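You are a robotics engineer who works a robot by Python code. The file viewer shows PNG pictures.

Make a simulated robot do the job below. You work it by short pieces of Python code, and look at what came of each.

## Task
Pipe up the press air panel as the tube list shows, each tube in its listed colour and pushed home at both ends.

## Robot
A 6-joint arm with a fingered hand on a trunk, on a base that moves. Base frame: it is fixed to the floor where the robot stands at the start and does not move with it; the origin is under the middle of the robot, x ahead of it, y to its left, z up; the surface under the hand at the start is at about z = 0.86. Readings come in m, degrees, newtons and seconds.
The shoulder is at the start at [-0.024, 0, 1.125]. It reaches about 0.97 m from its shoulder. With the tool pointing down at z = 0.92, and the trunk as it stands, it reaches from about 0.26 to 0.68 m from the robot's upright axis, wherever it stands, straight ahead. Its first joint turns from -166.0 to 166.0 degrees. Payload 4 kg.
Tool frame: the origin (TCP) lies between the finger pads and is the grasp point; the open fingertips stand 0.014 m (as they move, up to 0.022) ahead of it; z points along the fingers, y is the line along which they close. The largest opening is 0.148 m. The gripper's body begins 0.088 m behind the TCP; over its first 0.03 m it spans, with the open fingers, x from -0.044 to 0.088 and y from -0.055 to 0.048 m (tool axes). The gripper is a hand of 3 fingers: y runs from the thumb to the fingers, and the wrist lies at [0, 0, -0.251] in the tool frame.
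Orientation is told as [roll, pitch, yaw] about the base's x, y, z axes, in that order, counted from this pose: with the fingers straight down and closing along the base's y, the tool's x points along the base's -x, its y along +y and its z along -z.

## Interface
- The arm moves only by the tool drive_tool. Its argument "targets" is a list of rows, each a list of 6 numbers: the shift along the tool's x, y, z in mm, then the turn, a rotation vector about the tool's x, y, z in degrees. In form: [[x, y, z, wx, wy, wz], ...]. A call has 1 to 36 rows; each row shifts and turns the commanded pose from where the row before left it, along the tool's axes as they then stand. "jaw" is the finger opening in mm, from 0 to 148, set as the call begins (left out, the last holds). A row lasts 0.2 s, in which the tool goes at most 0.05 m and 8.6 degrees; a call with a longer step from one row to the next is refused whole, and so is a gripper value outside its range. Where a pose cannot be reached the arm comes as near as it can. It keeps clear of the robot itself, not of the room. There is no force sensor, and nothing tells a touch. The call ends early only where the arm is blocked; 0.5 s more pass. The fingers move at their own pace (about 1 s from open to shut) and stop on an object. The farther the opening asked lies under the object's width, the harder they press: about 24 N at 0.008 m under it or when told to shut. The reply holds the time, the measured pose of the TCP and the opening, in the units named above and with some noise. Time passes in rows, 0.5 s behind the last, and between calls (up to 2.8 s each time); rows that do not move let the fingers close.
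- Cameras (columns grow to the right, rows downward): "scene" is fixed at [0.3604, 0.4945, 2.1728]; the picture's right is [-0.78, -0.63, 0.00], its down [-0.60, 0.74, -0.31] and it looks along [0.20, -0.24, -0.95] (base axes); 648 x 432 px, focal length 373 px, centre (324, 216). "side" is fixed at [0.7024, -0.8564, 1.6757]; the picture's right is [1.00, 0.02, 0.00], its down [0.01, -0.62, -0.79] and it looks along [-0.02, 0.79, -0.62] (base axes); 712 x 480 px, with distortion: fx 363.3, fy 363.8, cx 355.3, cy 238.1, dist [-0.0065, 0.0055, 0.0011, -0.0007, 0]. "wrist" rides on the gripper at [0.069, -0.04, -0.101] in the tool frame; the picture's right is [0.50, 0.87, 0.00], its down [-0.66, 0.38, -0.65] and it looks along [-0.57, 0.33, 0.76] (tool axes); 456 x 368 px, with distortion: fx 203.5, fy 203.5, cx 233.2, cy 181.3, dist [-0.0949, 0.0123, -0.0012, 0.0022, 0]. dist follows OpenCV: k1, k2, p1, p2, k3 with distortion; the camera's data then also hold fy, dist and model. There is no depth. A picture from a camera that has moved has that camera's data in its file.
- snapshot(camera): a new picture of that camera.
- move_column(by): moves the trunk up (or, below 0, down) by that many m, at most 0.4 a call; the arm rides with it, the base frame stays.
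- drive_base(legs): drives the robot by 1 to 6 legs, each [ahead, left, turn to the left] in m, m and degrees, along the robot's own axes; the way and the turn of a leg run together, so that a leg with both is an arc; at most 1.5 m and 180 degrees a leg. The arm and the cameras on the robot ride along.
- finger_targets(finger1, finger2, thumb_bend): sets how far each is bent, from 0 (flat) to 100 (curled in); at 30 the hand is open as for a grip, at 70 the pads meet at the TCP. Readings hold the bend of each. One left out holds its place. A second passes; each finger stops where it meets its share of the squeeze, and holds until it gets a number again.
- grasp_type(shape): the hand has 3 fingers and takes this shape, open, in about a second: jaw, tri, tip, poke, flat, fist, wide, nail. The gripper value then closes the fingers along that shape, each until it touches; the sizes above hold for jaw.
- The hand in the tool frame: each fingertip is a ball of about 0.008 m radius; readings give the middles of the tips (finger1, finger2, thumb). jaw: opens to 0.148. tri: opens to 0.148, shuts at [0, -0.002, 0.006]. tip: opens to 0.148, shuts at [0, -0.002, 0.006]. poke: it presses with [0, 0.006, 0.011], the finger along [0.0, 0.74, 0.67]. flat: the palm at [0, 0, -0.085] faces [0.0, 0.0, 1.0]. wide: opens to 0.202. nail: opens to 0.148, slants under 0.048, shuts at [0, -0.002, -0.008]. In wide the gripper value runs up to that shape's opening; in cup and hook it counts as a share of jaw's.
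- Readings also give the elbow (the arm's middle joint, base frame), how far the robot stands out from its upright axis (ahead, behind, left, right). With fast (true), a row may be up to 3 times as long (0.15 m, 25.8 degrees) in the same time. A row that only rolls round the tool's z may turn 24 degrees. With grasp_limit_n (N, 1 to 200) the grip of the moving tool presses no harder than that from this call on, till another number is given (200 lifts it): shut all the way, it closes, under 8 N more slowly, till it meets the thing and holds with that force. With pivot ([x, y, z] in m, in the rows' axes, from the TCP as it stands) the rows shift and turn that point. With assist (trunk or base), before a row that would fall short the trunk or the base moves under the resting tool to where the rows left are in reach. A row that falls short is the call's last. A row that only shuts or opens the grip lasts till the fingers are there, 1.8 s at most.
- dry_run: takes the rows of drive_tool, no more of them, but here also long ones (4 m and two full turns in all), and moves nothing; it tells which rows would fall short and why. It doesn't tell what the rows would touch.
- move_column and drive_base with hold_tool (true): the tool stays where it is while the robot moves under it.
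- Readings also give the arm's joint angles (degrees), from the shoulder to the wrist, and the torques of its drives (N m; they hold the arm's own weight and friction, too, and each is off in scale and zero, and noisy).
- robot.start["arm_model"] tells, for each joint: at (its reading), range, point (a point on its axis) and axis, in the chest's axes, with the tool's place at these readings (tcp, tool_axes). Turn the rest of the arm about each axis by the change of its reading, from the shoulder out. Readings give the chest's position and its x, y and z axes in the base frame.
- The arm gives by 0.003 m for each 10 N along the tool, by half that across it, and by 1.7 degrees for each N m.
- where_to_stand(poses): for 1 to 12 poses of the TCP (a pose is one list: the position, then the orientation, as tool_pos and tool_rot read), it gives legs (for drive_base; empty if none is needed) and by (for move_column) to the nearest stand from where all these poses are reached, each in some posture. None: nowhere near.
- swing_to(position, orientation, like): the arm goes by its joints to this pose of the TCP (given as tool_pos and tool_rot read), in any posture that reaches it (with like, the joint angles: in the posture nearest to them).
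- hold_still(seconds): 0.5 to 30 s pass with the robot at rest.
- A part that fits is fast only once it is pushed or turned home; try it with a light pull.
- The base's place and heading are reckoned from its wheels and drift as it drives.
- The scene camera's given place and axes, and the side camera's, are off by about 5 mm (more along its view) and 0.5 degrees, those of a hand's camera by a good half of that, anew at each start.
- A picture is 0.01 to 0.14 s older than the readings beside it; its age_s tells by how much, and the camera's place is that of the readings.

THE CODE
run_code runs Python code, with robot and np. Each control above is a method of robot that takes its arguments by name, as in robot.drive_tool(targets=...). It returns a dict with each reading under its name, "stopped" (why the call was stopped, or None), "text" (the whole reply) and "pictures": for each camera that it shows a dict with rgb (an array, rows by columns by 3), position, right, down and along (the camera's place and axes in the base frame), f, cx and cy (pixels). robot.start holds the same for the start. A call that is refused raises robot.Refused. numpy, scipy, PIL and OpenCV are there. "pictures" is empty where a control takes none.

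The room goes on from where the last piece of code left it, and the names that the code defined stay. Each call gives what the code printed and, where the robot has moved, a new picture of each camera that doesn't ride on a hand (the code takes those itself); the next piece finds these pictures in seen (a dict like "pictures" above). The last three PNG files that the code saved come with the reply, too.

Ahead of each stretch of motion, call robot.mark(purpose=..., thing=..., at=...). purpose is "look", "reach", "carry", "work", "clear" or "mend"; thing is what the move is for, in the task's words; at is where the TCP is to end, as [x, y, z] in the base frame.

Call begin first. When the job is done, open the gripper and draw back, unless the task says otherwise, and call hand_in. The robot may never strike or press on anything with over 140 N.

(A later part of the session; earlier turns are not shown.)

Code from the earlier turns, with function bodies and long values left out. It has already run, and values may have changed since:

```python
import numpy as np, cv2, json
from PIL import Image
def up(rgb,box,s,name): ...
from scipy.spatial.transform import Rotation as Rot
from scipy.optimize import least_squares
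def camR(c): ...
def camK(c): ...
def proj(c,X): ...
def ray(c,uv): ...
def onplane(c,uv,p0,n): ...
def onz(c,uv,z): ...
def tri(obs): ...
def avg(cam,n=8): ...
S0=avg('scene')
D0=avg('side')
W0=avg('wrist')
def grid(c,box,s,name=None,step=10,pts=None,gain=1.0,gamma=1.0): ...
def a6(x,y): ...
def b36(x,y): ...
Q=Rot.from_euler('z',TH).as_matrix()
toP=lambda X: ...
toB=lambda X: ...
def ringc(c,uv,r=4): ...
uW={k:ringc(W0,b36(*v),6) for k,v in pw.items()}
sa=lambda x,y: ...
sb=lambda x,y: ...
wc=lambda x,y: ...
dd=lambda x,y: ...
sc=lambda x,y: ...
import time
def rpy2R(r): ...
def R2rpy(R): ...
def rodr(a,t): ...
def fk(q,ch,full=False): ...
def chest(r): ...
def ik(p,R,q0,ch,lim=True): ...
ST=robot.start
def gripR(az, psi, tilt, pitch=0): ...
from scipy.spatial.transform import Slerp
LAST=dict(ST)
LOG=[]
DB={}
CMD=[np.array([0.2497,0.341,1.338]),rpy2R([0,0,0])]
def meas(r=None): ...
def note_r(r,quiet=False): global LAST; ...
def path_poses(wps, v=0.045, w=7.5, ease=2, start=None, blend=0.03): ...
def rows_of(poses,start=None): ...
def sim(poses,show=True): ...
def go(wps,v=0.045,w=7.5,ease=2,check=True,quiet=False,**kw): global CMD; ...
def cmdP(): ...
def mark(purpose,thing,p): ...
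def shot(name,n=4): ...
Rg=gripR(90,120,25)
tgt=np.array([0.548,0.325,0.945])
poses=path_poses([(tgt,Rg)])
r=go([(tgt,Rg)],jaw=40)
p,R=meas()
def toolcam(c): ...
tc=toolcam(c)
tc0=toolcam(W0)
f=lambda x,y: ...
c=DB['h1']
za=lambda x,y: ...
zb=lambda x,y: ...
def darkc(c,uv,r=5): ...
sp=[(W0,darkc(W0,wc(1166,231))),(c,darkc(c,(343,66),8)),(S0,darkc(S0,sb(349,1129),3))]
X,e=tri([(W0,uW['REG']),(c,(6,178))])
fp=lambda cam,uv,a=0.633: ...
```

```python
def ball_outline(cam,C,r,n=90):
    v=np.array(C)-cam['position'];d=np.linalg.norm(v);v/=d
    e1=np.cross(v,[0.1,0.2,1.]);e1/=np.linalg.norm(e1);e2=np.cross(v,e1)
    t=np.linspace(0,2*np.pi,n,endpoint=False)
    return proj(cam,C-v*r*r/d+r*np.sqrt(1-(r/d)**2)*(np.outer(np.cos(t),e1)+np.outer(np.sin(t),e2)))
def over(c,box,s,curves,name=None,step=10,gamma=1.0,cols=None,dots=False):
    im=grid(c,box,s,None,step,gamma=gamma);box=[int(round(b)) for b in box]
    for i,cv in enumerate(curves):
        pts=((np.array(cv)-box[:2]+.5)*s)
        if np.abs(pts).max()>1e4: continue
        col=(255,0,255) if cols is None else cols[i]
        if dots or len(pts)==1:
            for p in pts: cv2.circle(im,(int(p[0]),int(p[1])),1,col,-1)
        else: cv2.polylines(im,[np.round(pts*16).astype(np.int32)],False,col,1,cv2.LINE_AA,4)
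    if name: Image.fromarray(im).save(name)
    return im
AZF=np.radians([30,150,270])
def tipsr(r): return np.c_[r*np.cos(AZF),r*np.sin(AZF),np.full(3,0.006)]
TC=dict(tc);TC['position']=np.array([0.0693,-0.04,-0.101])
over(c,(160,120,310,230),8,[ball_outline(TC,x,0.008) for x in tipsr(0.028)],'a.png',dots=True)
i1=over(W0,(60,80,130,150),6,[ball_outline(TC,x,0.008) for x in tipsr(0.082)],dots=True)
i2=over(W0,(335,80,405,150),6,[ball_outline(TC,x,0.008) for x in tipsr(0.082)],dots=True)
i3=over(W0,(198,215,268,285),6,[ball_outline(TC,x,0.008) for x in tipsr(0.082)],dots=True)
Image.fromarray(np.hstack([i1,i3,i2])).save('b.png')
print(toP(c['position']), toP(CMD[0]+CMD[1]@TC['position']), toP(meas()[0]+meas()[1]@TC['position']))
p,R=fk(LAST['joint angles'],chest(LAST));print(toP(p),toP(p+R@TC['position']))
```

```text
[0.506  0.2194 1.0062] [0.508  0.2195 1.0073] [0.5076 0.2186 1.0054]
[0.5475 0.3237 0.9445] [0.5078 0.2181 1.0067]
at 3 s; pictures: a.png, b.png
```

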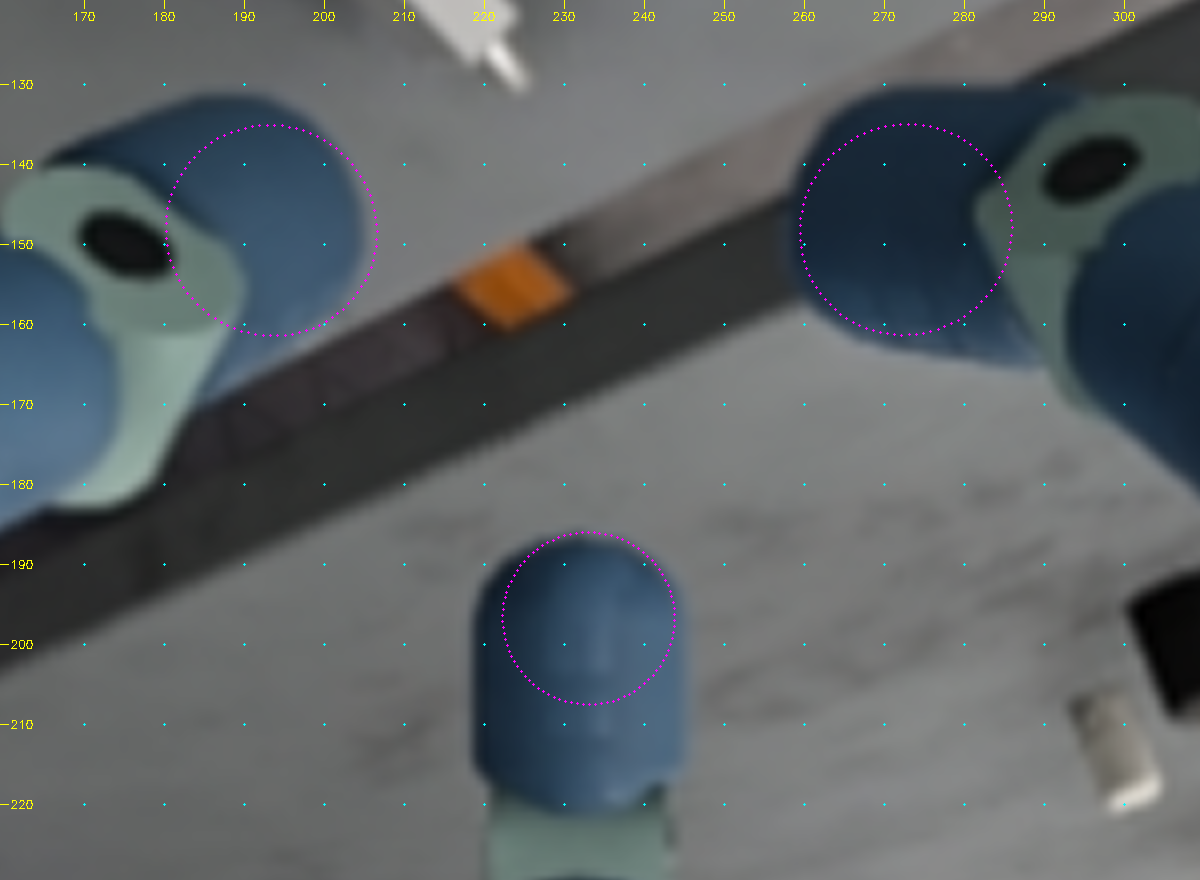

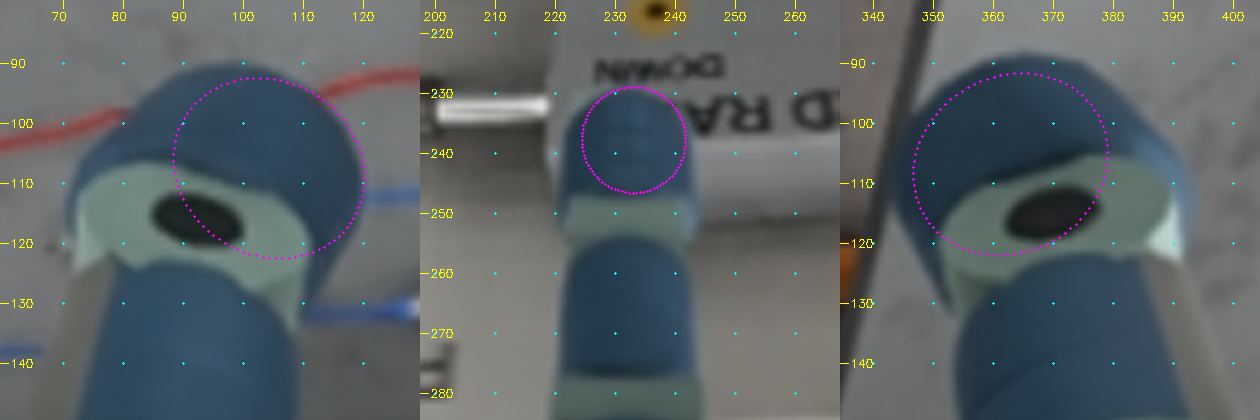

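```python
PSI=120;TILT=34;ROLL=6
def GR(az,pitch=0,roll=None,tilt=None):
    roll=ROLL if roll is None else roll; tilt=TILT if tilt is None else tilt
    return Rot.from_euler('ZYX',[az,-pitch,-roll],degrees=True).as_matrix()@gripR(0,PSI,tilt)
Rt=GR(0);print('tips in plug axes',(Rt@np.array([tipsr(0.026)[0],tipsr(0.008)[1],tipsr(0.008)[2]]).T).T*1e3)
TH_T=tipsr(0.008)[2]
def pick_pose(rear,az,zt,gap=0.003,ax=0.004):
    # rear: (a,b) of the collar's rear centre; thumb ball goes beside the collar, on the bench
    Rz=Rot.from_euler('z',az,degrees=True).as_matrix();R=GR(az)
    th=np.array([rear[0],rear[1],zt+0.008])+Rz@np.array([ax,-(0.0155+gap),0])
    return th-R@TH_T,R
pp,Rp=pick_pose((0.561,0.3275),90,0.860);print(pp)
r=note_r(robot.finger_targets(finger1=55,finger2=70,thumb_bend=70));print(r['text'])
poses=path_poses([(pp+[0,0,0.024],Rp)],v=0.03);sim(poses);print(robot.dry_run(targets=rows_of(poses))['text'])
r=go([(pp+[0,0,0.024],Rp)],v=0.03);print(r['fingertips'])
c=shot('h2',8);grid(c,(120,60,340,240),5.4,'a.png')
print(toP(c['position']), toP(CMD[0]+CMD[1]@TC['position']), toP(meas()[0]+meas()[1]@TC['position']))
```

```text
tips in plug axes [[ 3.3552 25.3376 -7.6647]
 [ 9.0989 -4.0931 -0.6759]
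 [-2.3886 -4.903  -8.3818]]
[0.5746 0.3339 0.8764]
t 4.0 stop None P [0.5473 0.324  0.9433] err mm [-0.7 -1.  -1.7] deg [0.01 0.   0.18] open 0.0255 bend [55.0, 69.0, 70.0] q [-55.1, 43.6, 0.0, 79.0, 23.9, 46.9, -115.9]
time: 4.0
tool_pos: [0.2665, 0.5775, 0.9433]
tool_rot: [22.0, -12.2, 62.4]
opening: 0.0255
shape: fingers
bend: [55.0, 69.0, 70.0]
fingertips: [[0.0307, 0.0175, 0.0061], [-0.0091, 0.0048, 0.0073], [0.0003, -0.0083, 0.0059]]
joint angles: [-55.1, 43.6, 0.0, 79.0, 23.9, 46.9, -115.9]
joint torques: [-1.86, -20.54, -1.17, -6.75, 0.33, 0.0, 0.17]
elbow: [0.169, 0.2319, 1.3446]
trunk travel left (down, up): [-0.275, 0.042]
robot x, y, heading: [0.0001, 0.0021, -0.2]
stands out: [0.389, 0.278, 0.616, 0.26]
chest position: [-0.0538, 0.0001, 1.1304]
chest axes: [[0.9912, 0.0, -0.1322], [0.0, 1.0, 0.0], [0.1322, 0.0, 0.9912]]
n 4 maxerr 0.0 qmin [ -55.   44.    0.   79.   26.   38. -137.] qmax [ -52.   49.    0.   80.   42.   46. -118.] dq [1. 2. 0. 1. 7. 4. 9.]
every row is in reach
fingertips at the last pose, as now bent (base frame): [[0.253, 0.584, 0.891], [0.282, 0.613, 0.899], [0.289, 0.602, 0.891]]
t 5.2 stop None P [0.574  0.333  0.8988] err mm [-0.6 -0.9 -1.6] deg [-0.31 -0.23 -0.13] open 0.0255 bend [55.0, 69.0, 70.0] q [-52.0, 48.9, 0.0, 80.2, 42.1, 38.2, -137.3]
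[[0.0307, 0.0175, 0.0061], [-0.0085, 0.0055, 0.0063], [0.0003, -0.0083, 0.0059]]
[0.5295 0.218  0.9409] [0.5301 0.22   0.9409] [0.5291 0.2194 0.9398]
at 5 s; pictures: scene, side, a.png
```

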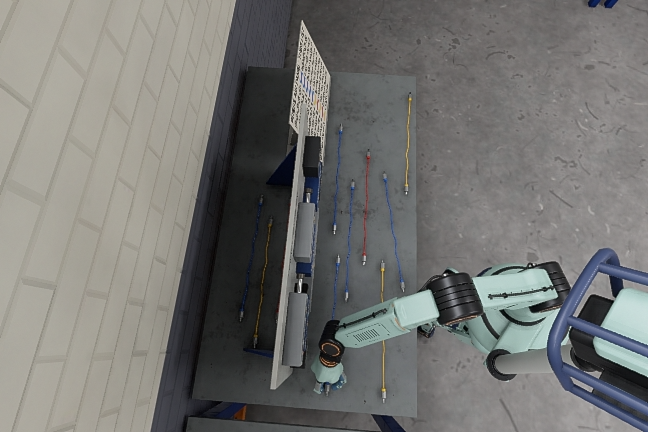

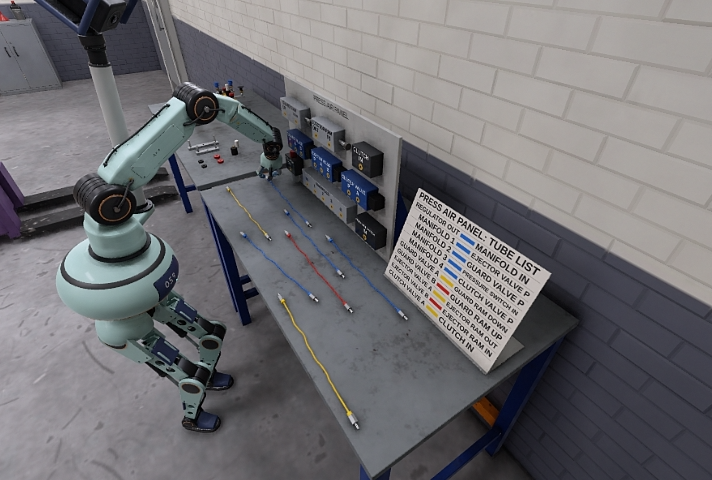

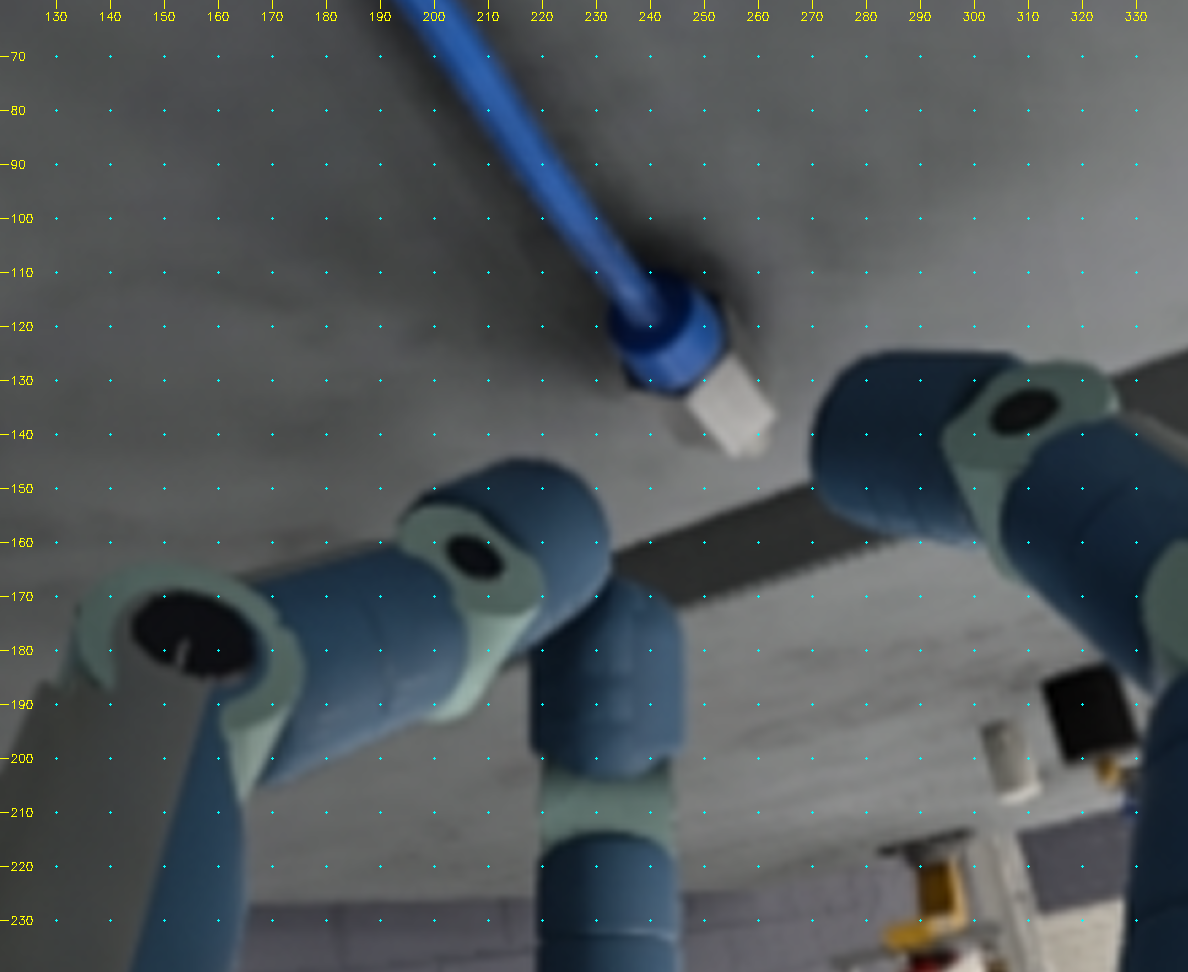

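```python
MP=np.array([0.0693,-0.04,-0.101])
al=np.array([-0.57,0.33,0.757]);rt=np.array([0.5,0.866,0]);
MR=camR(tc0)*0.5+camR(tc)*0.5;U_,_,V_=np.linalg.svd(MR);MR=U_@V_   # rows: right, down, along in tool axes
print(MR)
def wcam(c,frame='P',mp=None,mr=None):
    mp=MP if mp is None else mp; mr=MR if mr is None else mr
    p,R=meas(c['r']); t={k:c[k] for k in('rgb','f','fy','cx','cy','dist','r')}
    if frame=='T': p,R=np.zeros(3),np.eye(3)
    else: p,R=toP(p),Q.T@R
    t['position']=p+R@mp;t['right'],t['down'],t['along']=mr@R.T
    return t
grid(DB['h2'],(225,100,275,155),18,'a.png',step=5,gamma=0.8)
```

```text
[[ 0.4994  0.8664 -0.0005]
 [-0.6553  0.3774 -0.6543]
 [-0.5667  0.3271  0.7562]]
at 5 s; pictures: a.png
```

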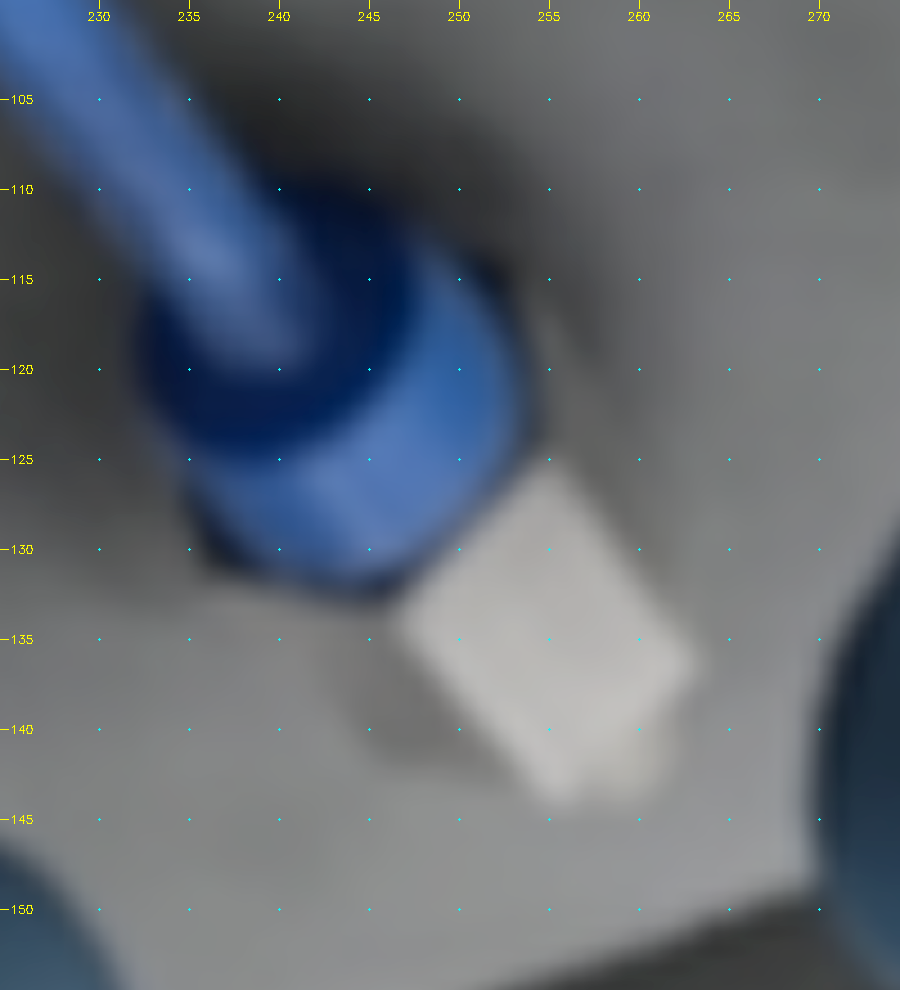

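```python
zc=lambda x,y:(225+x/18-.5,100+y/18-.5)
c1=wcam(DB['h1']);c2=wcam(DB['h2'])
def plugR(yaw,pitch,roll): return Rot.from_euler('ZYX',[yaw,-pitch,roll],degrees=True).as_matrix()
def hv(k,x,Rh): a=np.radians(90+60*k); return np.array([x,Rh*np.cos(a),Rh*np.sin(a)])   # k=0 top, k=-1 upper left, k=1 upper right
def circ(x,r,n=72): t=np.linspace(0,2*np.pi,n);return np.c_[np.full(n,x),r*np.cos(t),r*np.sin(t)]
def cdist(curve,pts):
    pts=np.atleast_2d(pts);A=curve[:-1];B=curve[1:];d=B-A
    t=np.clip(((pts[:,None]-A)*d).sum(2)/np.maximum((d*d).sum(1),1e-12),0,1)
    return np.linalg.norm(pts[:,None]-(A+t[...,None]*d),axis=2).min(1)
def res(x):
    C=x[:3];R=plugR(*x[3:6]);Rh,Lh,Rc,Lc,Ls=x[6:11]*1e-3;T=lambda P:np.atleast_2d(P)@R.T+C
    r=[]
    for cam,z,V,rim in[(c1,za,{(0,0):(358,497),(-1,0):(465,376),(-1,1):(642,590),(0,1):(540,700)},[(185,335),(215,383),(300,345),(352,250),(315,208)]),(c2,zc,{(0,0):(395,615),(-1,0):(550,447),(-1,1):(705,662),(0,1):(552,812),(1,0):(208,572),(-2,0):(508,260)},[(138,340),(245,462),(417,280),(305,173),(352,417)])]:
        for (k,j),uv in V.items(): r+=list(proj(cam,T(hv(k,j*Lh,Rh)))[0]-z(*uv))
        r+=list(cdist(proj(cam,T(circ(-Lc,Rc))),[z(*q) for q in rim]))
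    r+=list(0.5*(proj(c1,T([Lh+Ls,0,0.004]))[0]-za(648,742)))
    r+=list(0.5*(proj(c2,T([Lh+Ls,0.0005,0.004]))[0]-zc(650,797)))
    return np.array(r)
s=least_squares(res,[0.561,0.337,0.868,90,0,0,8,20,7,10,14],x_scale=[1e-3]*3+[1]*8);print(s.x,np.round(s.fun,1))
DIM=dict(zip(['Rh','Lh','Rc','Lc','Ls'],s.x[6:]*1e-3));DIM['Rs']=0.004
def plug_curves(cam,C,R):
    d=DIM;T=lambda P:proj(cam,np.atleast_2d(P)@R.T+C)
    cv=[T(circ(-d['Lc'],d['Rc'])),T(circ(d['Lh']+d['Ls'],d['Rs'])),T([hv(k,0,d['Rh']) for k in range(7)]),T([hv(k,d['Lh'],d['Rh']) for k in range(7)])]
    cv+=[T([hv(k,0,d['Rh']),hv(k,d['Lh'],d['Rh'])]) for k in range(6)]
    return cv
i1=over(c1,(185,85,240,140),10,plug_curves(c1,s.x[:3],plugR(*s.x[3:6])));i2=over(c2,(220,100,275,155),10,plug_curves(c2,s.x[:3],plugR(*s.x[3:6])))
Image.fromarray(np.hstack([i1,i2])).save('a.png')
```

```text
[ 0.5598  0.3326  0.8687 89.2711  0.3715  2.8051  7.9211 19.5138  5.316   7.8143 11.715 ] [ 0.8 -0.6  0.5 -0.1  0.4 -0.3  0.9 -0.8  0.3  0.7  0.2  0.5  0.3 -0.6 -0.  -0.2  0.5 -0.3  0.4  0.1 -0.2 -0.8  0.3  0.1  0.2  0.6  0.1  0.2  0.4  0.  -0.2
  0.  -0.4  0.6]
at 5 s; pictures: a.png
```

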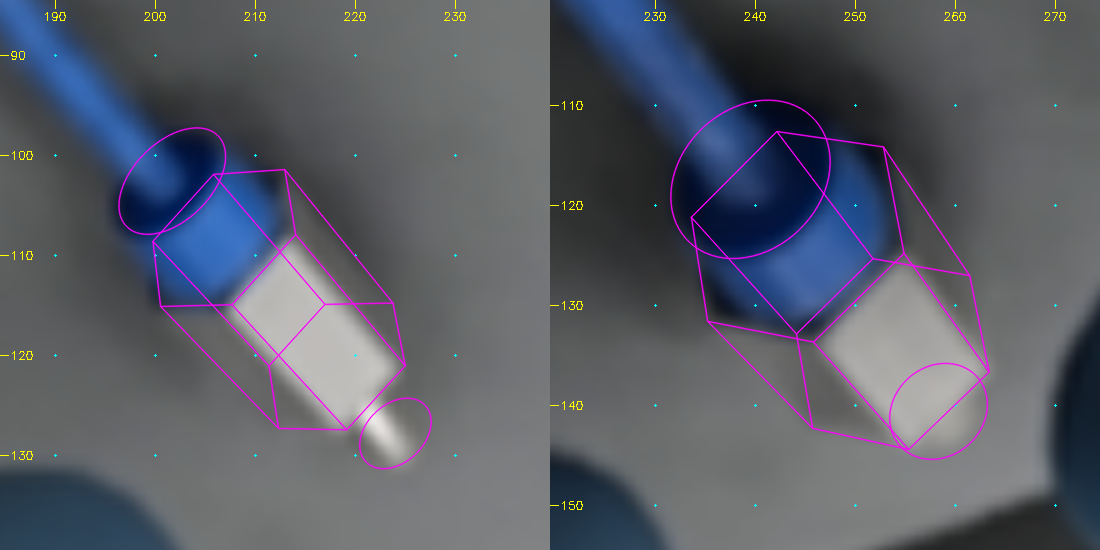

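```python
def errP():
    p,R=meas();return toP(p-CMD[0])
def pick_pose(C,az,gap=0.002,ax=-0.0035,dz=0.0007):
    # C: centre of the hex body's rear face (panel axes)
    Rz=Rot.from_euler('z',az,degrees=True).as_matrix();R=GR(az)
    th=np.array(C)+Rz@np.array([ax,-(0.015+gap),dz])
    return th-R@TH_T,R
pp,Rp=pick_pose([0.5598,0.3326,0.8687],89.3);print(pp)
mark('reach','blue tube, left plug',pp)
r=go([(pp-errP(),Rp)],v=0.014);print(r['fingertips'],r['joint torques'])
c=shot('h3',4);i1=grid(c,(190,110,310,220),5,None)
r=note_r(robot.finger_targets(finger1=80));print(r['text'])
c=shot('h4',4);i2=grid(c,(190,110,310,220),5,None)
Image.fromarray(np.hstack([i1,i2])).save('a.png')
```

```text
[0.5719 0.3313 0.8778]
t 6.5 stop None P [0.5717 0.3312 0.8788] err mm [-0.8 -1.  -0.6] deg [-0.35 -0.14  0.07] open 0.0257 bend [55.0, 69.0, 70.0] q [-51.8, 50.5, 0.0, 80.8, 44.2, 36.4, -139.7]
[[0.0293, 0.0174, 0.0058], [-0.0085, 0.0055, 0.0063], [0.0003, -0.0083, 0.0059]] [-1.52, -19.89, -1.26, -5.99, 0.13, 0.1, 0.2]
t 7.4 stop None P [0.5713 0.3309 0.879 ] err mm [-1.2 -1.2 -0.4] deg [-0.31 -0.01  0.1 ] open 0.0185 bend [59.0, 69.0, 69.0] q [-51.8, 50.5, 0.0, 80.8, 44.1, 36.6, -139.5]
time: 7.4
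tool_pos: [0.2823, 0.5968, 0.879]
tool_rot: [27.2, -21.5, 60.6]
opening: 0.0185
shape: fingers
bend: [59.0, 69.0, 69.0]
fingertips: [[0.0244, 0.0152, 0.0084], [-0.0085, 0.0055, 0.0063], [0.0003, -0.0083, 0.0059]]
joint angles: [-51.8, 50.5, 0.0, 80.8, 44.1, 36.6, -139.5]
joint torques: [-1.66, -19.81, -1.21, -5.99, 0.22, -0.24, 0.13]
elbow: [0.1949, 0.2437, 1.3072]
trunk travel left (down, up): [-0.275, 0.042]
robot x, y, heading: [0.0001, 0.0021, -0.2]
stands out: [0.397, 0.278, 0.627, 0.26]
chest position: [-0.0539, -0.0002, 1.1304]
chest axes: [[0.9912, 0.0, -0.1321], [0.0, 1.0, 0.0003], [0.1321, -0.0003, 0.9912]]
at 7 s; pictures: scene, side, a.png
```

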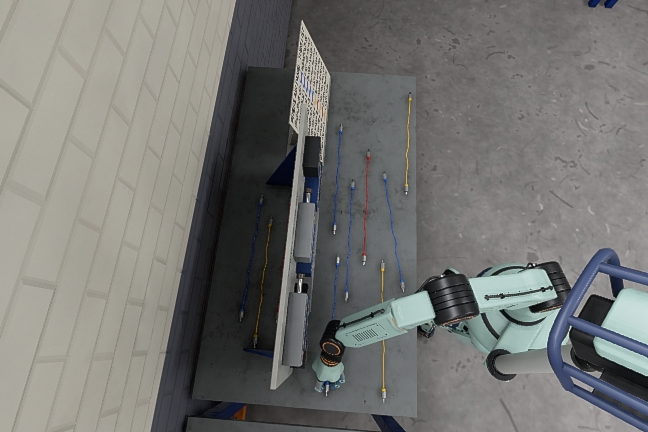

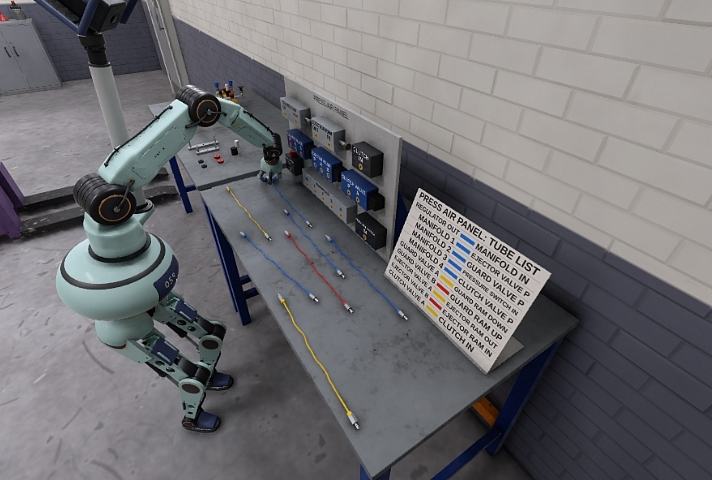

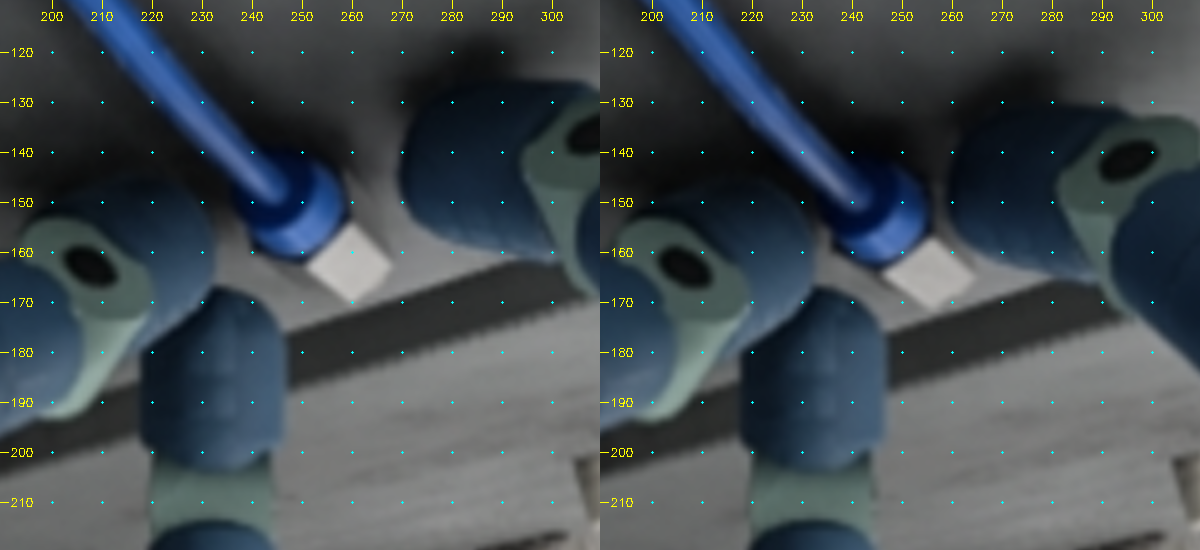

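```python
mark('carry','blue tube, first plug to REGULATOR OUT',[0.59,0.225,0.95])
p,R=cmdP()
r=go([(p+[-0.008,-0.004,0.035],R)],v=0.016);print(r['fingertips'],r['opening'])
c=shot('h5',6);i1=grid(DB['h4'],(215,125,285,195),8.5,None,gamma=0.8);i2=grid(c,(215,125,285,195),8.5,None,gamma=0.8)
Image.fromarray(np.hstack([i1,i2])).save('a.png')
grid(c,(0,0,456,368),2.4,'b.png',step=20)
```

```text
t 8.7 stop None P [0.5656 0.3283 0.9145] err mm [1.1 0.1 0.1] deg [-0.31 -0.23  0.07] open 0.0169 bend [59.0, 69.0, 69.0] q [-52.2, 45.7, 0.0, 83.8, 42.5, 37.5, -137.3]
[[0.0236, 0.0128, 0.008], [-0.0085, 0.0055, 0.0063], [0.0003, -0.0083, 0.0059]] 0.0169
at 9 s; pictures: scene, side, a.png, b.png
```

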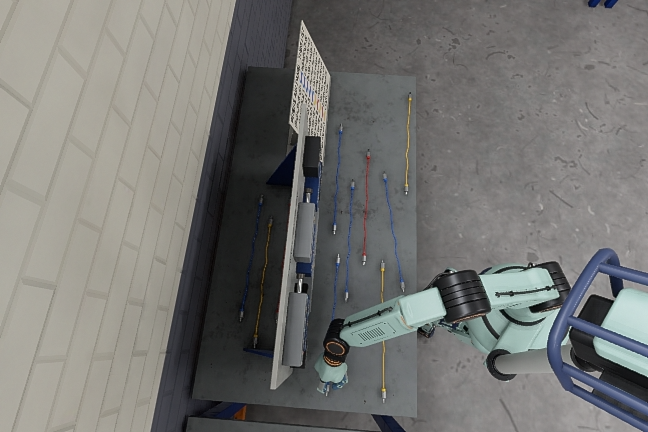

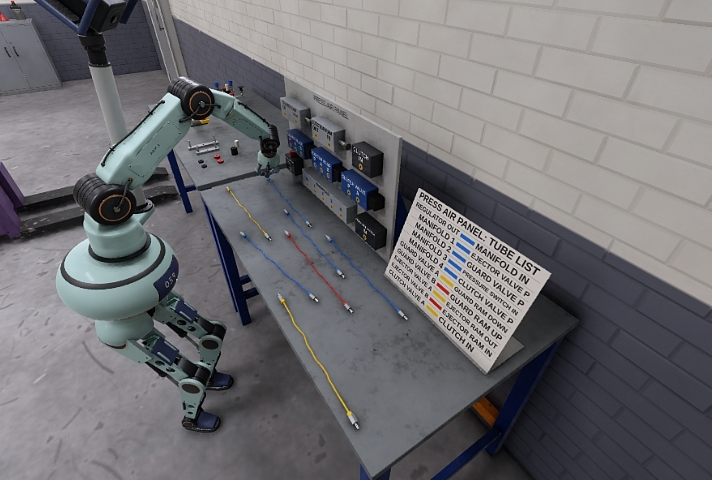

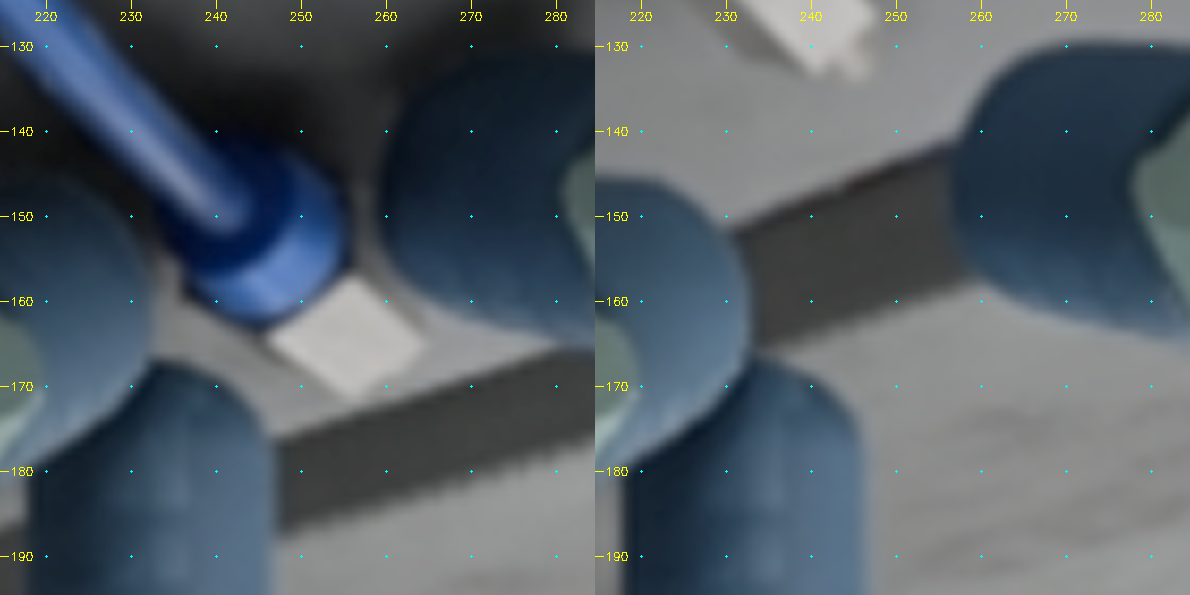

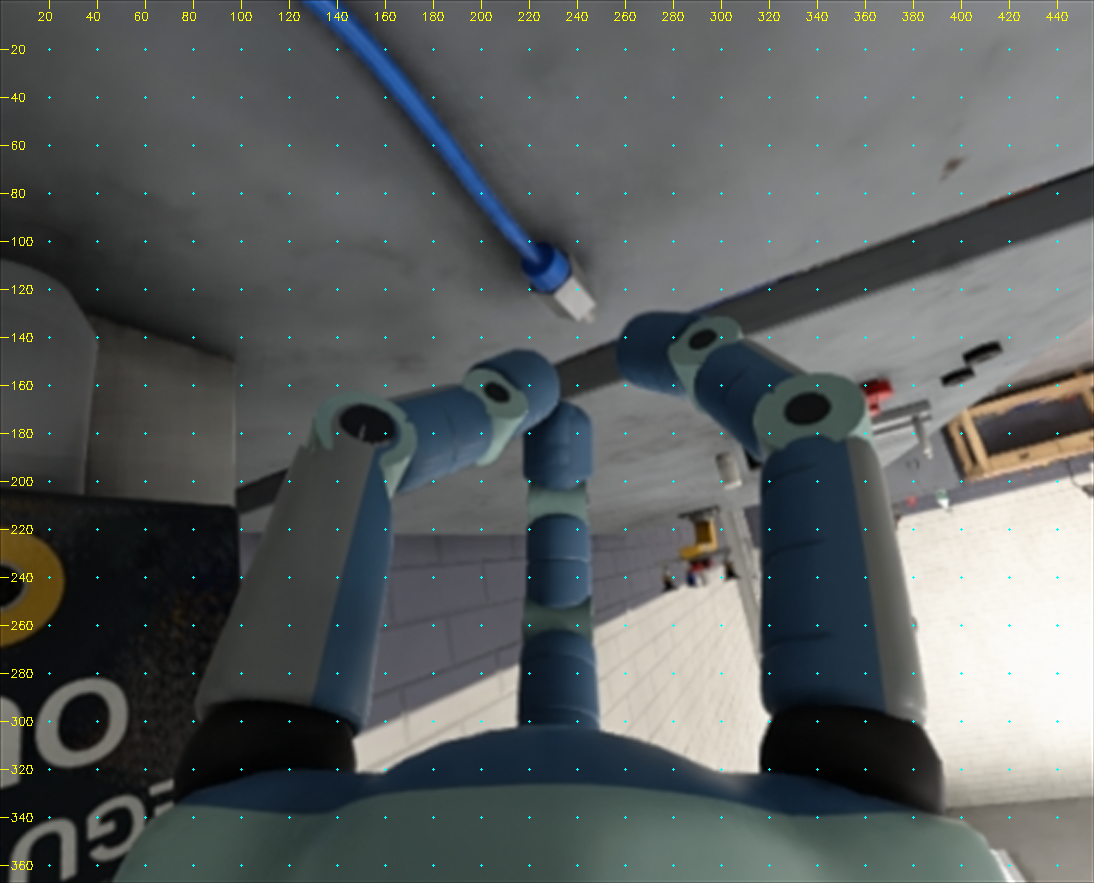

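```python
DIM=dict(Rh=0.008,Lh=0.020,Rc=0.0054,Rc0=0.0069,Lc=0.008,Ls=0.012,Rs=0.004,Rt=0.003)
def plug_faces(camp,d):
    # camp: camera position in plug axes; returns list of (label, Nx3 polygon), far to near
    parts=[]
    def ring(x,r,a): return np.c_[np.full(len(a),x),r*np.cos(a),r*np.sin(a)]
    a0=np.arctan2(camp[2],camp[1]);rho=np.hypot(camp[1],camp[2])
    def rev(name,x0,r0,x1,r1,ns):
        sl=(r1-r0)/(x1-x0); cs=np.clip((r0+sl*(camp[0]-x0))/rho,-1,1); h=np.arccos(cs);F=[]
        e=np.linspace(a0-h,a0+h,ns+1)
        for i in range(ns):
            a=np.linspace(e[i],e[i+1],5);F.append((name+str(i),np.vstack([ring(x0,r0,a),ring(x1,r1,a[::-1])])))
        full=np.linspace(0,2*np.pi,24,endpoint=False)
        if camp[0]<x0:F.append((name+'r',ring(x0,r0,full)))
        if camp[0]>x1:F.append((name+'f',ring(x1,r1,full)))
        parts.append(((x0+x1)/2,F))
    rev('s',d['Lh'],d['Rs'],d['Lh']+d['Ls'],d['Rs'],5)
    rev('c',-d['Lc'],d['Rc'],0,d['Rc0'],6)
    rev('t',-d['Lc']-0.014,d['Rt'],-d['Lc'],d['Rt'],4)
    F=[];a=np.radians(90+60*np.arange(7));A=ring(0,d['Rh'],a);B=ring(d['Lh'],d['Rh'],a)
    for k in range(6):
        m=(a[k]+a[k+1])/2
        if camp[1]*np.cos(m)+camp[2]*np.sin(m)>d['Rh']*.866:F.append(('h%d'%k,np.array([A[k],A[k+1],B[k+1],B[k]])))
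    if camp[0]<0:F.append(('hr',A[:6]))
    if camp[0]>d['Lh']:F.append(('hf',B[:6]))
    parts.append((d['Lh']/2,F))
    parts.sort(key=lambda t:-abs(t[0]-camp[0]))
    return [f for x,F in parts for f in F]
LAB=['bg']+['s%d'%i for i in range(5)]+['sr','sf']+['c%d'%i for i in range(6)]+['cr','cf']+['t%d'%i for i in range(4)]+['tr','tf']+['h%d'%i for i in range(6)]+['hr','hf']
LI={n:i for i,n in enumerate(LAB)};SS=6
def fastproj(cam):
    Rm=camR(cam);K,d=camK(cam);o=np.array(cam['position'])
    def f(X):
        Y=(X-o)@Rm.T;x=Y[:,0]/Y[:,2];y=Y[:,1]/Y[:,2];r2=x*x+y*y;k=1+d[0]*r2+d[1]*r2*r2
        return np.c_[K[0,0]*(x*k+2*d[2]*x*y+d[3]*(r2+2*x*x))+K[0,2],K[1,1]*(y*k+d[2]*(r2+2*y*y)+2*d[3]*x*y)+K[1,2]]
    return f
def render_plug(cam,pf,C,R,box,d):
    x0,y0,w,h=box;L=np.zeros((h*SS,w*SS),np.uint8)
    F=plug_faces(R.T@(cam['position']-C),d)
    uv=pf(np.vstack([f[1] for f in F])@R.T+C);uv=np.round(((uv-[x0,y0]+.5)*SS-.5)*16).astype(np.int32);i=0
    for n,Pn in F:
        cv2.fillPoly(L,[uv[i:i+len(Pn)]],LI[n],cv2.LINE_8,4);i+=len(Pn)
    idx=((np.arange(h*SS)//SS)[:,None]*w+(np.arange(w*SS)//SS)[None,:])*len(LAB)+L
    return np.bincount(idx.ravel(),minlength=h*w*len(LAB)).reshape(h,w,len(LAB)).astype(np.float32)/SS**2
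def finger_caps(r):
    caps=[]
    for t,az in zip(np.array(r['fingertips']),AZF):
        e=np.array([np.cos(az),np.sin(az),0]);rr=t@e
        dip=e*(0.024+(rr-0.008)*0.75)+[0,0,-0.012+t[2]-0.006];pip=e*(0.045+(rr-0.008)*0.42)+[0,0,-0.041]
        caps+=[(t,dip,0.0088),(dip,pip,0.0098),(pip,e*0.036+[0,0,-0.088],0.011)]
    return caps
def finger_mask(c,box,maxd=None,grow=0.0):
    t=wcam(c,'T');x0,y0,w,h=box;yy,xx=np.mgrid[y0:y0+h,x0:x0+w];rs=ray(t,np.c_[xx.ravel(),yy.ravel()]);m=np.zeros(len(rs),bool)
    for A,B,rad in finger_caps(c['r']):
        for s_ in np.linspace(0,1,9):
            v=A+(B-A)*s_-t['position'];al=rs@v
            m|=((v@v-al*al)<(rad+grow)**2)&((al-0.004<maxd) if maxd else True)
    return m.reshape(h,w)
class View:
    def __init__(s,cam,C,R,d=None,pad=7,blur=0.75,fingers=True):
        s.cam=cam;s.pf=fastproj(cam);s.blur=blur;d=d or DIM
        F=plug_faces(R.T@(cam['position']-C),d);uv=s.pf(np.vstack([f[1] for f in F])@R.T+C)
        H,Wd=cam['rgb'].shape[:2]
        lo=np.maximum(np.floor(uv.min(0)).astype(int)-pad,0);hi=np.minimum(np.ceil(uv.max(0)).astype(int)+pad,[Wd,H])
        s.box=(lo[0],lo[1],hi[0]-lo[0],hi[1]-lo[1]);img=cam['rgb'][lo[1]:hi[1],lo[0]:hi[0]]
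        A=render_plug(cam,s.pf,C,R,s.box,d);sil=(A[...,0]<0.9).astype(np.uint8)
        k=lambda n:cv2.getStructuringElement(cv2.MORPH_ELLIPSE,(2*n+1,2*n+1))
        hole=cv2.dilate(sil,k(2));s.bg=cv2.inpaint(np.ascontiguousarray(img),hole,2,cv2.INPAINT_NS).astype(np.float32)
        use=cv2.dilate(sil,k(3))>0
        yy,xx=np.mgrid[lo[1]:hi[1],lo[0]:hi[0]];e=s.pf(np.array([[-d['Lc']-0.009,0,0],[0,0,0]])@R.T+C)
        use&=cv2.dilate(((A[...,LI['tr']]+A[...,LI['tf']])>0).astype(np.uint8),k(2))==0
        if fingers and 'r' in cam: use&=~finger_mask(cam,s.box,np.linalg.norm(C-cam['position']))
        s.use=use;s.img=img.astype(np.float32);s.sil0=sil
    def res(s,C,R,d,ret=False):
        A=render_plug(s.cam,s.pf,C,R,s.box,d);A=cv2.GaussianBlur(A,(0,0),s.blur)
        Y=(s.img-A[...,:1]*s.bg)[s.use];M=A[...,1:][s.use]
        col=np.linalg.solve(M.T@M+1e-2*np.eye(M.shape[1]),M.T@Y+1e-2*100)
        r=Y-M@col
        if ret: return A[...,:1]*s.bg+A[...,1:]@col,col
        r=r/10.;return (r/np.sqrt(np.sqrt(1+(r*r).sum(1,keepdims=True)/3))).ravel()
def gn(fun,x,steps,iters=8):
    x=np.array(x,float);steps=np.array(steps,float);r=fun(x);c=r@r;lam=1e-3
    for it in range(iters):
        J=np.array([(fun(x+steps[i]*np.eye(len(x))[i])-fun(x-steps[i]*np.eye(len(x))[i]))/2 for i in range(len(x))]).T
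        Hh=J.T@J;g=J.T@r;dx=-np.linalg.solve(Hh+lam*np.diag(np.diag(Hh))+1e-9*np.eye(len(x)),g);best=None
        for al in(0.5,1,2,3.5):
            r2=fun(x+al*dx*steps)
            if r2@r2<c-1e-3:c=r2@r2;best=(x+al*dx*steps,r2)
        if best is None:break
        x,r=best
    return x,c,r
def fit_plug(cams,x0,sig,extra=None,rounds=3,d=None,base=np.eye(3),org=np.zeros(3)):
    # x = (3 position mm, yaw, pitch, roll deg) in axes `base` at `org`
    d=d or DIM;x0=np.array(x0,float);x=x0.copy();sig=np.array(sig,float)
    pose=lambda x:(org+base@x[:3]*1e-3,base@plugR(*x[3:6]))
    for k in range(rounds):
        Vs=[View(cm,*pose(x),d) for cm in cams]
        fun=lambda x:np.concatenate([V.res(*pose(x),d) for V in Vs]+[3*(x-x0)/sig]+([extra(*pose(x))] if extra else []))
        x,c,r=gn(fun,x,[.25,.25,.25,1,1,2.5])
    return x,c/len(r),Vs,pose(x)
def show_fit(Vs,C,R,name=None,s=8,d=None):
    d=d or DIM;ims=[]
    for V in Vs:
        x0,y0,w,h=V.box;cx,cy=x0+w//2,y0+h//2;hw=int(max(30,w/2,h/2))
        F=plug_faces(R.T@(V.cam['position']-C),d)
        cv=[V.pf(np.vstack([Pn,Pn[:1]])@R.T+C) for n,Pn in F if n[0]=='h' and n not in('hr',) or n=='cr']+[V.pf(circ(d['Lh']+d['Ls'],d['Rs'],30)@R.T+C)]
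        ims.append(over(V.cam,(cx-hw,cy-hw,cx+hw,cy+hw),420/(2*hw),cv,gamma=0.8,step=0)[:419,:419])
    im=np.hstack(ims)
    if name:Image.fromarray(im).save(name)
    return im
t0=time.time()
x,c_,Vs,(C,R)=fit_plug([wcam(DB[k]) for k in('h1','h2','h3')],[559.8,332.6,868.7,89.3,0,0],[5,5,5,10,10,20]);print(x,c_,time.time()-t0);i1=show_fit(Vs,C,R)
# sizes
keys=list(DIM);dx=np.r_[x,[DIM[k]*1e3 for k in keys]]
mk=lambda y:(y[:3]*1e-3,plugR(*y[3:6]),dict(zip(keys,y[6:]*1e-3)))
y,c_,r_=gn(lambda y:np.concatenate([V.res(*mk(y)) for V in Vs]+[(y-dx)*0.5]),dx,[.25,.25,.25,1,1,2.5]+[.25]*8,12);print(y[:6],dict(zip(keys,np.round(y[6:],2))))
x2,c_,Vs,(C,R)=fit_plug([wcam(DB[k]) for k in('h4','h5')],[562,332.6,868.7,89.3,0,0],[5,5,5,10,10,20]);print(x2,c_);i2=show_fit(Vs,C,R)
Image.fromarray(np.vstack([i1,np.hstack([i2,np.zeros_like(i2[:,:419])])])).save('a.png')
p,Rr=meas(DB['h4']['r']);print('tips in plug axes h4',(toP(p+np.array(DB['h4']['r']['fingertips'])@Rr.T)-C)@plugR(x2[3],0,0)*1e3)
```

```text
[559.8964 333.1406 867.8369  87.6075   0.6843   2.6293] 0.5082031062010776 1.268789529800415
[560.0546 334.0525 867.52    87.1673   0.1037   2.0474] {'Rh': np.float64(7.9), 'Lh': np.float64(19.29), 'Rc': np.float64(5.51), 'Rc0': np.float64(6.32), 'Lc': np.float64(8.56), 'Ls': np.float64(9.56), 'Rs': np.float64(5.57), 'Rt': np.float64(2.41)}
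[562.1797 333.0016 868.4829  89.0053   1.0802   2.0405] 0.5386010114364321
tips in plug axes h4 [[  3.3516  18.822    1.0877]
 [  9.1303 -13.6434  10.7581]
 [ -4.6956 -13.9459   1.9948]]
at 9 s; pictures: a.png
```

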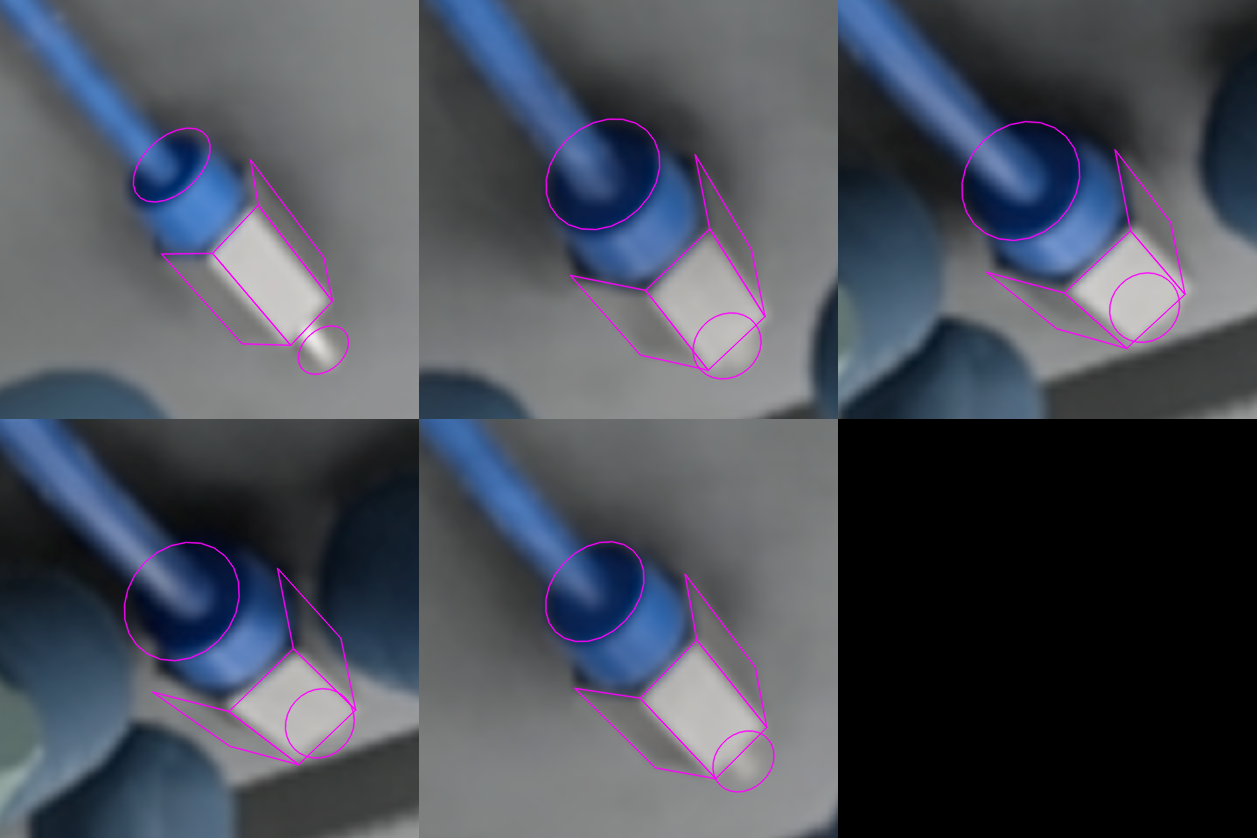

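```python
DIM.update(Rt=0.0025,Rc=0.0055,Rc0=0.0066,Lc=0.0083)
tips=np.array([tipsr(0.0265)[0],[-0.0086,0.0052,0.0063],[0.0002,-0.0083,0.006]])
for psi,tilt,roll in[(120,34,6),(120,30,3),(125,30,3),(128,34,3),(128,36,2),(132,38,0),(132,38,-2),(135,40,-3),(140,42,-5)]:
    PSI=psi;R=GR(0,0,roll,tilt);T=(tips-tips[2])@R.T*1e3
    caps=finger_caps({'fingertips':tips});fw=[]
    for A,B,rad in caps[3:6]:
        for s_ in np.linspace(0,1,6):
            X=(A+(B-A)*s_-tips[2])@R.T;fw.append((X[0]+rad-0.0005,X[2]))
    fw=np.array(fw);cam=(MP-tips[2])@R.T
    print(psi,tilt,roll,'f1',np.round(T[0],1),'f2',np.round(T[1],1),'front',round(fw[fw[:,1]<0.058,0].max()*1e3,1),'cam',np.round(cam*1e3))
```

```text
120 34 6 f1 [ 6.  30.7  0.9] f2 [13.5  0.   8.8] front 23.8 cam [-111.   49.   49.]
120 30 3 f1 [ 6.3 30.6  2. ] f2 [14.1 -0.5  7.8] front 26.3 cam [-107.   47.   59.]
125 30 3 f1 [ 4.  31.1  0.7] f2 [14.1  0.9  7.8] front 27.3 cam [-110.   42.   58.]
128 34 3 f1 [ 2.5 31.2  0. ] f2 [13.5  1.8  8.6] front 24.6 cam [-116.   38.   49.]
128 36 2 f1 [ 2.4 31.2  0.7] f2 [13.2  1.7  9.1] front 23.4 cam [-118.   37.   46.]
132 38 0 f1 [ 0.6 31.3  0.5] f2 [12.7  2.5  9.6] front 22.5 cam [-121.   30.   41.]
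132 38 -2 f1 [ 0.6 31.3  1.6] f2 [12.7  2.2  9.6] front 22.5 cam [-121.   29.   42.]
135 40 -3 f1 [-0.6 31.3  1.1] f2 [12.3  2.8 10.1] front 21.4 cam [-123.   25.   37.]
140 42 -5 f1 [-2.7 31.2  0.3] f2 [11.7  3.8 10.5] front 20.2 cam [-126.   17.   32.]
at 9 s; pictures: none, as the robot has not moved
```

```python
PSI=128;TILT=36;ROLL=0.5
TH_T=np.array([0.0002,-0.0083,0.006])
pp,Rp=pick_pose([0.5622,0.3330,0.8683],89.0,gap=0.0012,ax=-0.002,dz=0.002);print(pp)
mark('mend','blue tube, left plug: grip anew',pp)
r=note_r(robot.finger_targets(finger1=55))
r=go([(pp-np.array([-0.0005,-0.0007,-0.0008]),Rp)],v=0.016);print(r['fingertips'],r['joint torques'])
c=shot('g1',4)
r=note_r(robot.finger_targets(finger1=66));print(r['fingertips'],r['joint torques'])
c=shot('g2',4)
def tips_in(C,R,c):
    p,Rr=meas(c['r']);return np.round((toP(p+np.array(c['r']['fingertips'])@Rr.T)-C)@R*1e3,1)
ims=[]
for k in('g1','g2'):
    x,c_,Vs,(C,R)=fit_plug([wcam(DB[k])],[562.2,333,868.3,89.,0,0],[3,3,.3,10,2,20]);print(x,c_,tips_in(C,plugR(x[3],0,0),DB[k]).tolist());ims.append(show_fit(Vs,C,R))
Image.fromarray(np.vstack([np.hstack(ims),np.hstack([grid(DB[k],(205,120,295,210),419/90,None,0,gamma=0.8)[:419,:419] for k in('g1','g2')])])).save('a.png')
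```

```text
[0.5734 0.3327 0.879 ]
t 9.6 stop None P [0.5656 0.3283 0.9141] err mm [ 1.1  0.1 -0.3] deg [-0.23 -0.19  0.1 ] open 0.0258 bend [55.0, 69.0, 69.0] q [-52.2, 45.8, 0.0, 83.7, 42.5, 37.5, -137.2]
t 10.9 stop None P [0.5736 0.3321 0.879 ] err mm [-0.2 -1.3 -0.8] deg [-0.02  0.03  0.1 ] open 0.0254 bend [55.0, 69.0, 69.0] q [-50.7, 53.1, 0.0, 75.6, 43.3, 43.8, -143.2]
[[0.0307, 0.0179, 0.0058], [-0.0085, 0.0055, 0.0063], [0.0003, -0.0083, 0.0059]] [-1.77, -22.59, -1.28, -6.1, 0.51, 0.07, 0.11]
t 12.2 stop None P [0.5739 0.3316 0.8808] err mm [ 0.  -1.8  1. ] deg [-0.02  0.03  0.1 ] open 0.0121 bend [62.0, 70.0, 70.0] q [-50.6, 53.1, 0.0, 75.5, 43.2, 43.9, -143.1]
[[0.0178, 0.0118, 0.0091], [-0.0079, 0.004, 0.0053], [-0.0001, -0.0079, 0.0067]] [-1.95, -19.9, -1.15, -6.0, 0.32, -0.06, 0.13]
[561.0409 331.7846 867.5978  88.272    0.9339   2.5909] 0.3363428552625827 [[-0.3, 22.6, 3.6], [12.2, -15.7, 12.0], [-1.2, -17.6, 2.7]]
[562.087  333.9862 868.5383  89.5238   2.3989  27.29  ] 0.7423205462293482 [[1.8, 9.4, 3.7], [7.3, -15.6, 12.7], [-3.4, -16.8, 3.3]]
at 12 s; pictures: scene, side, a.png
```

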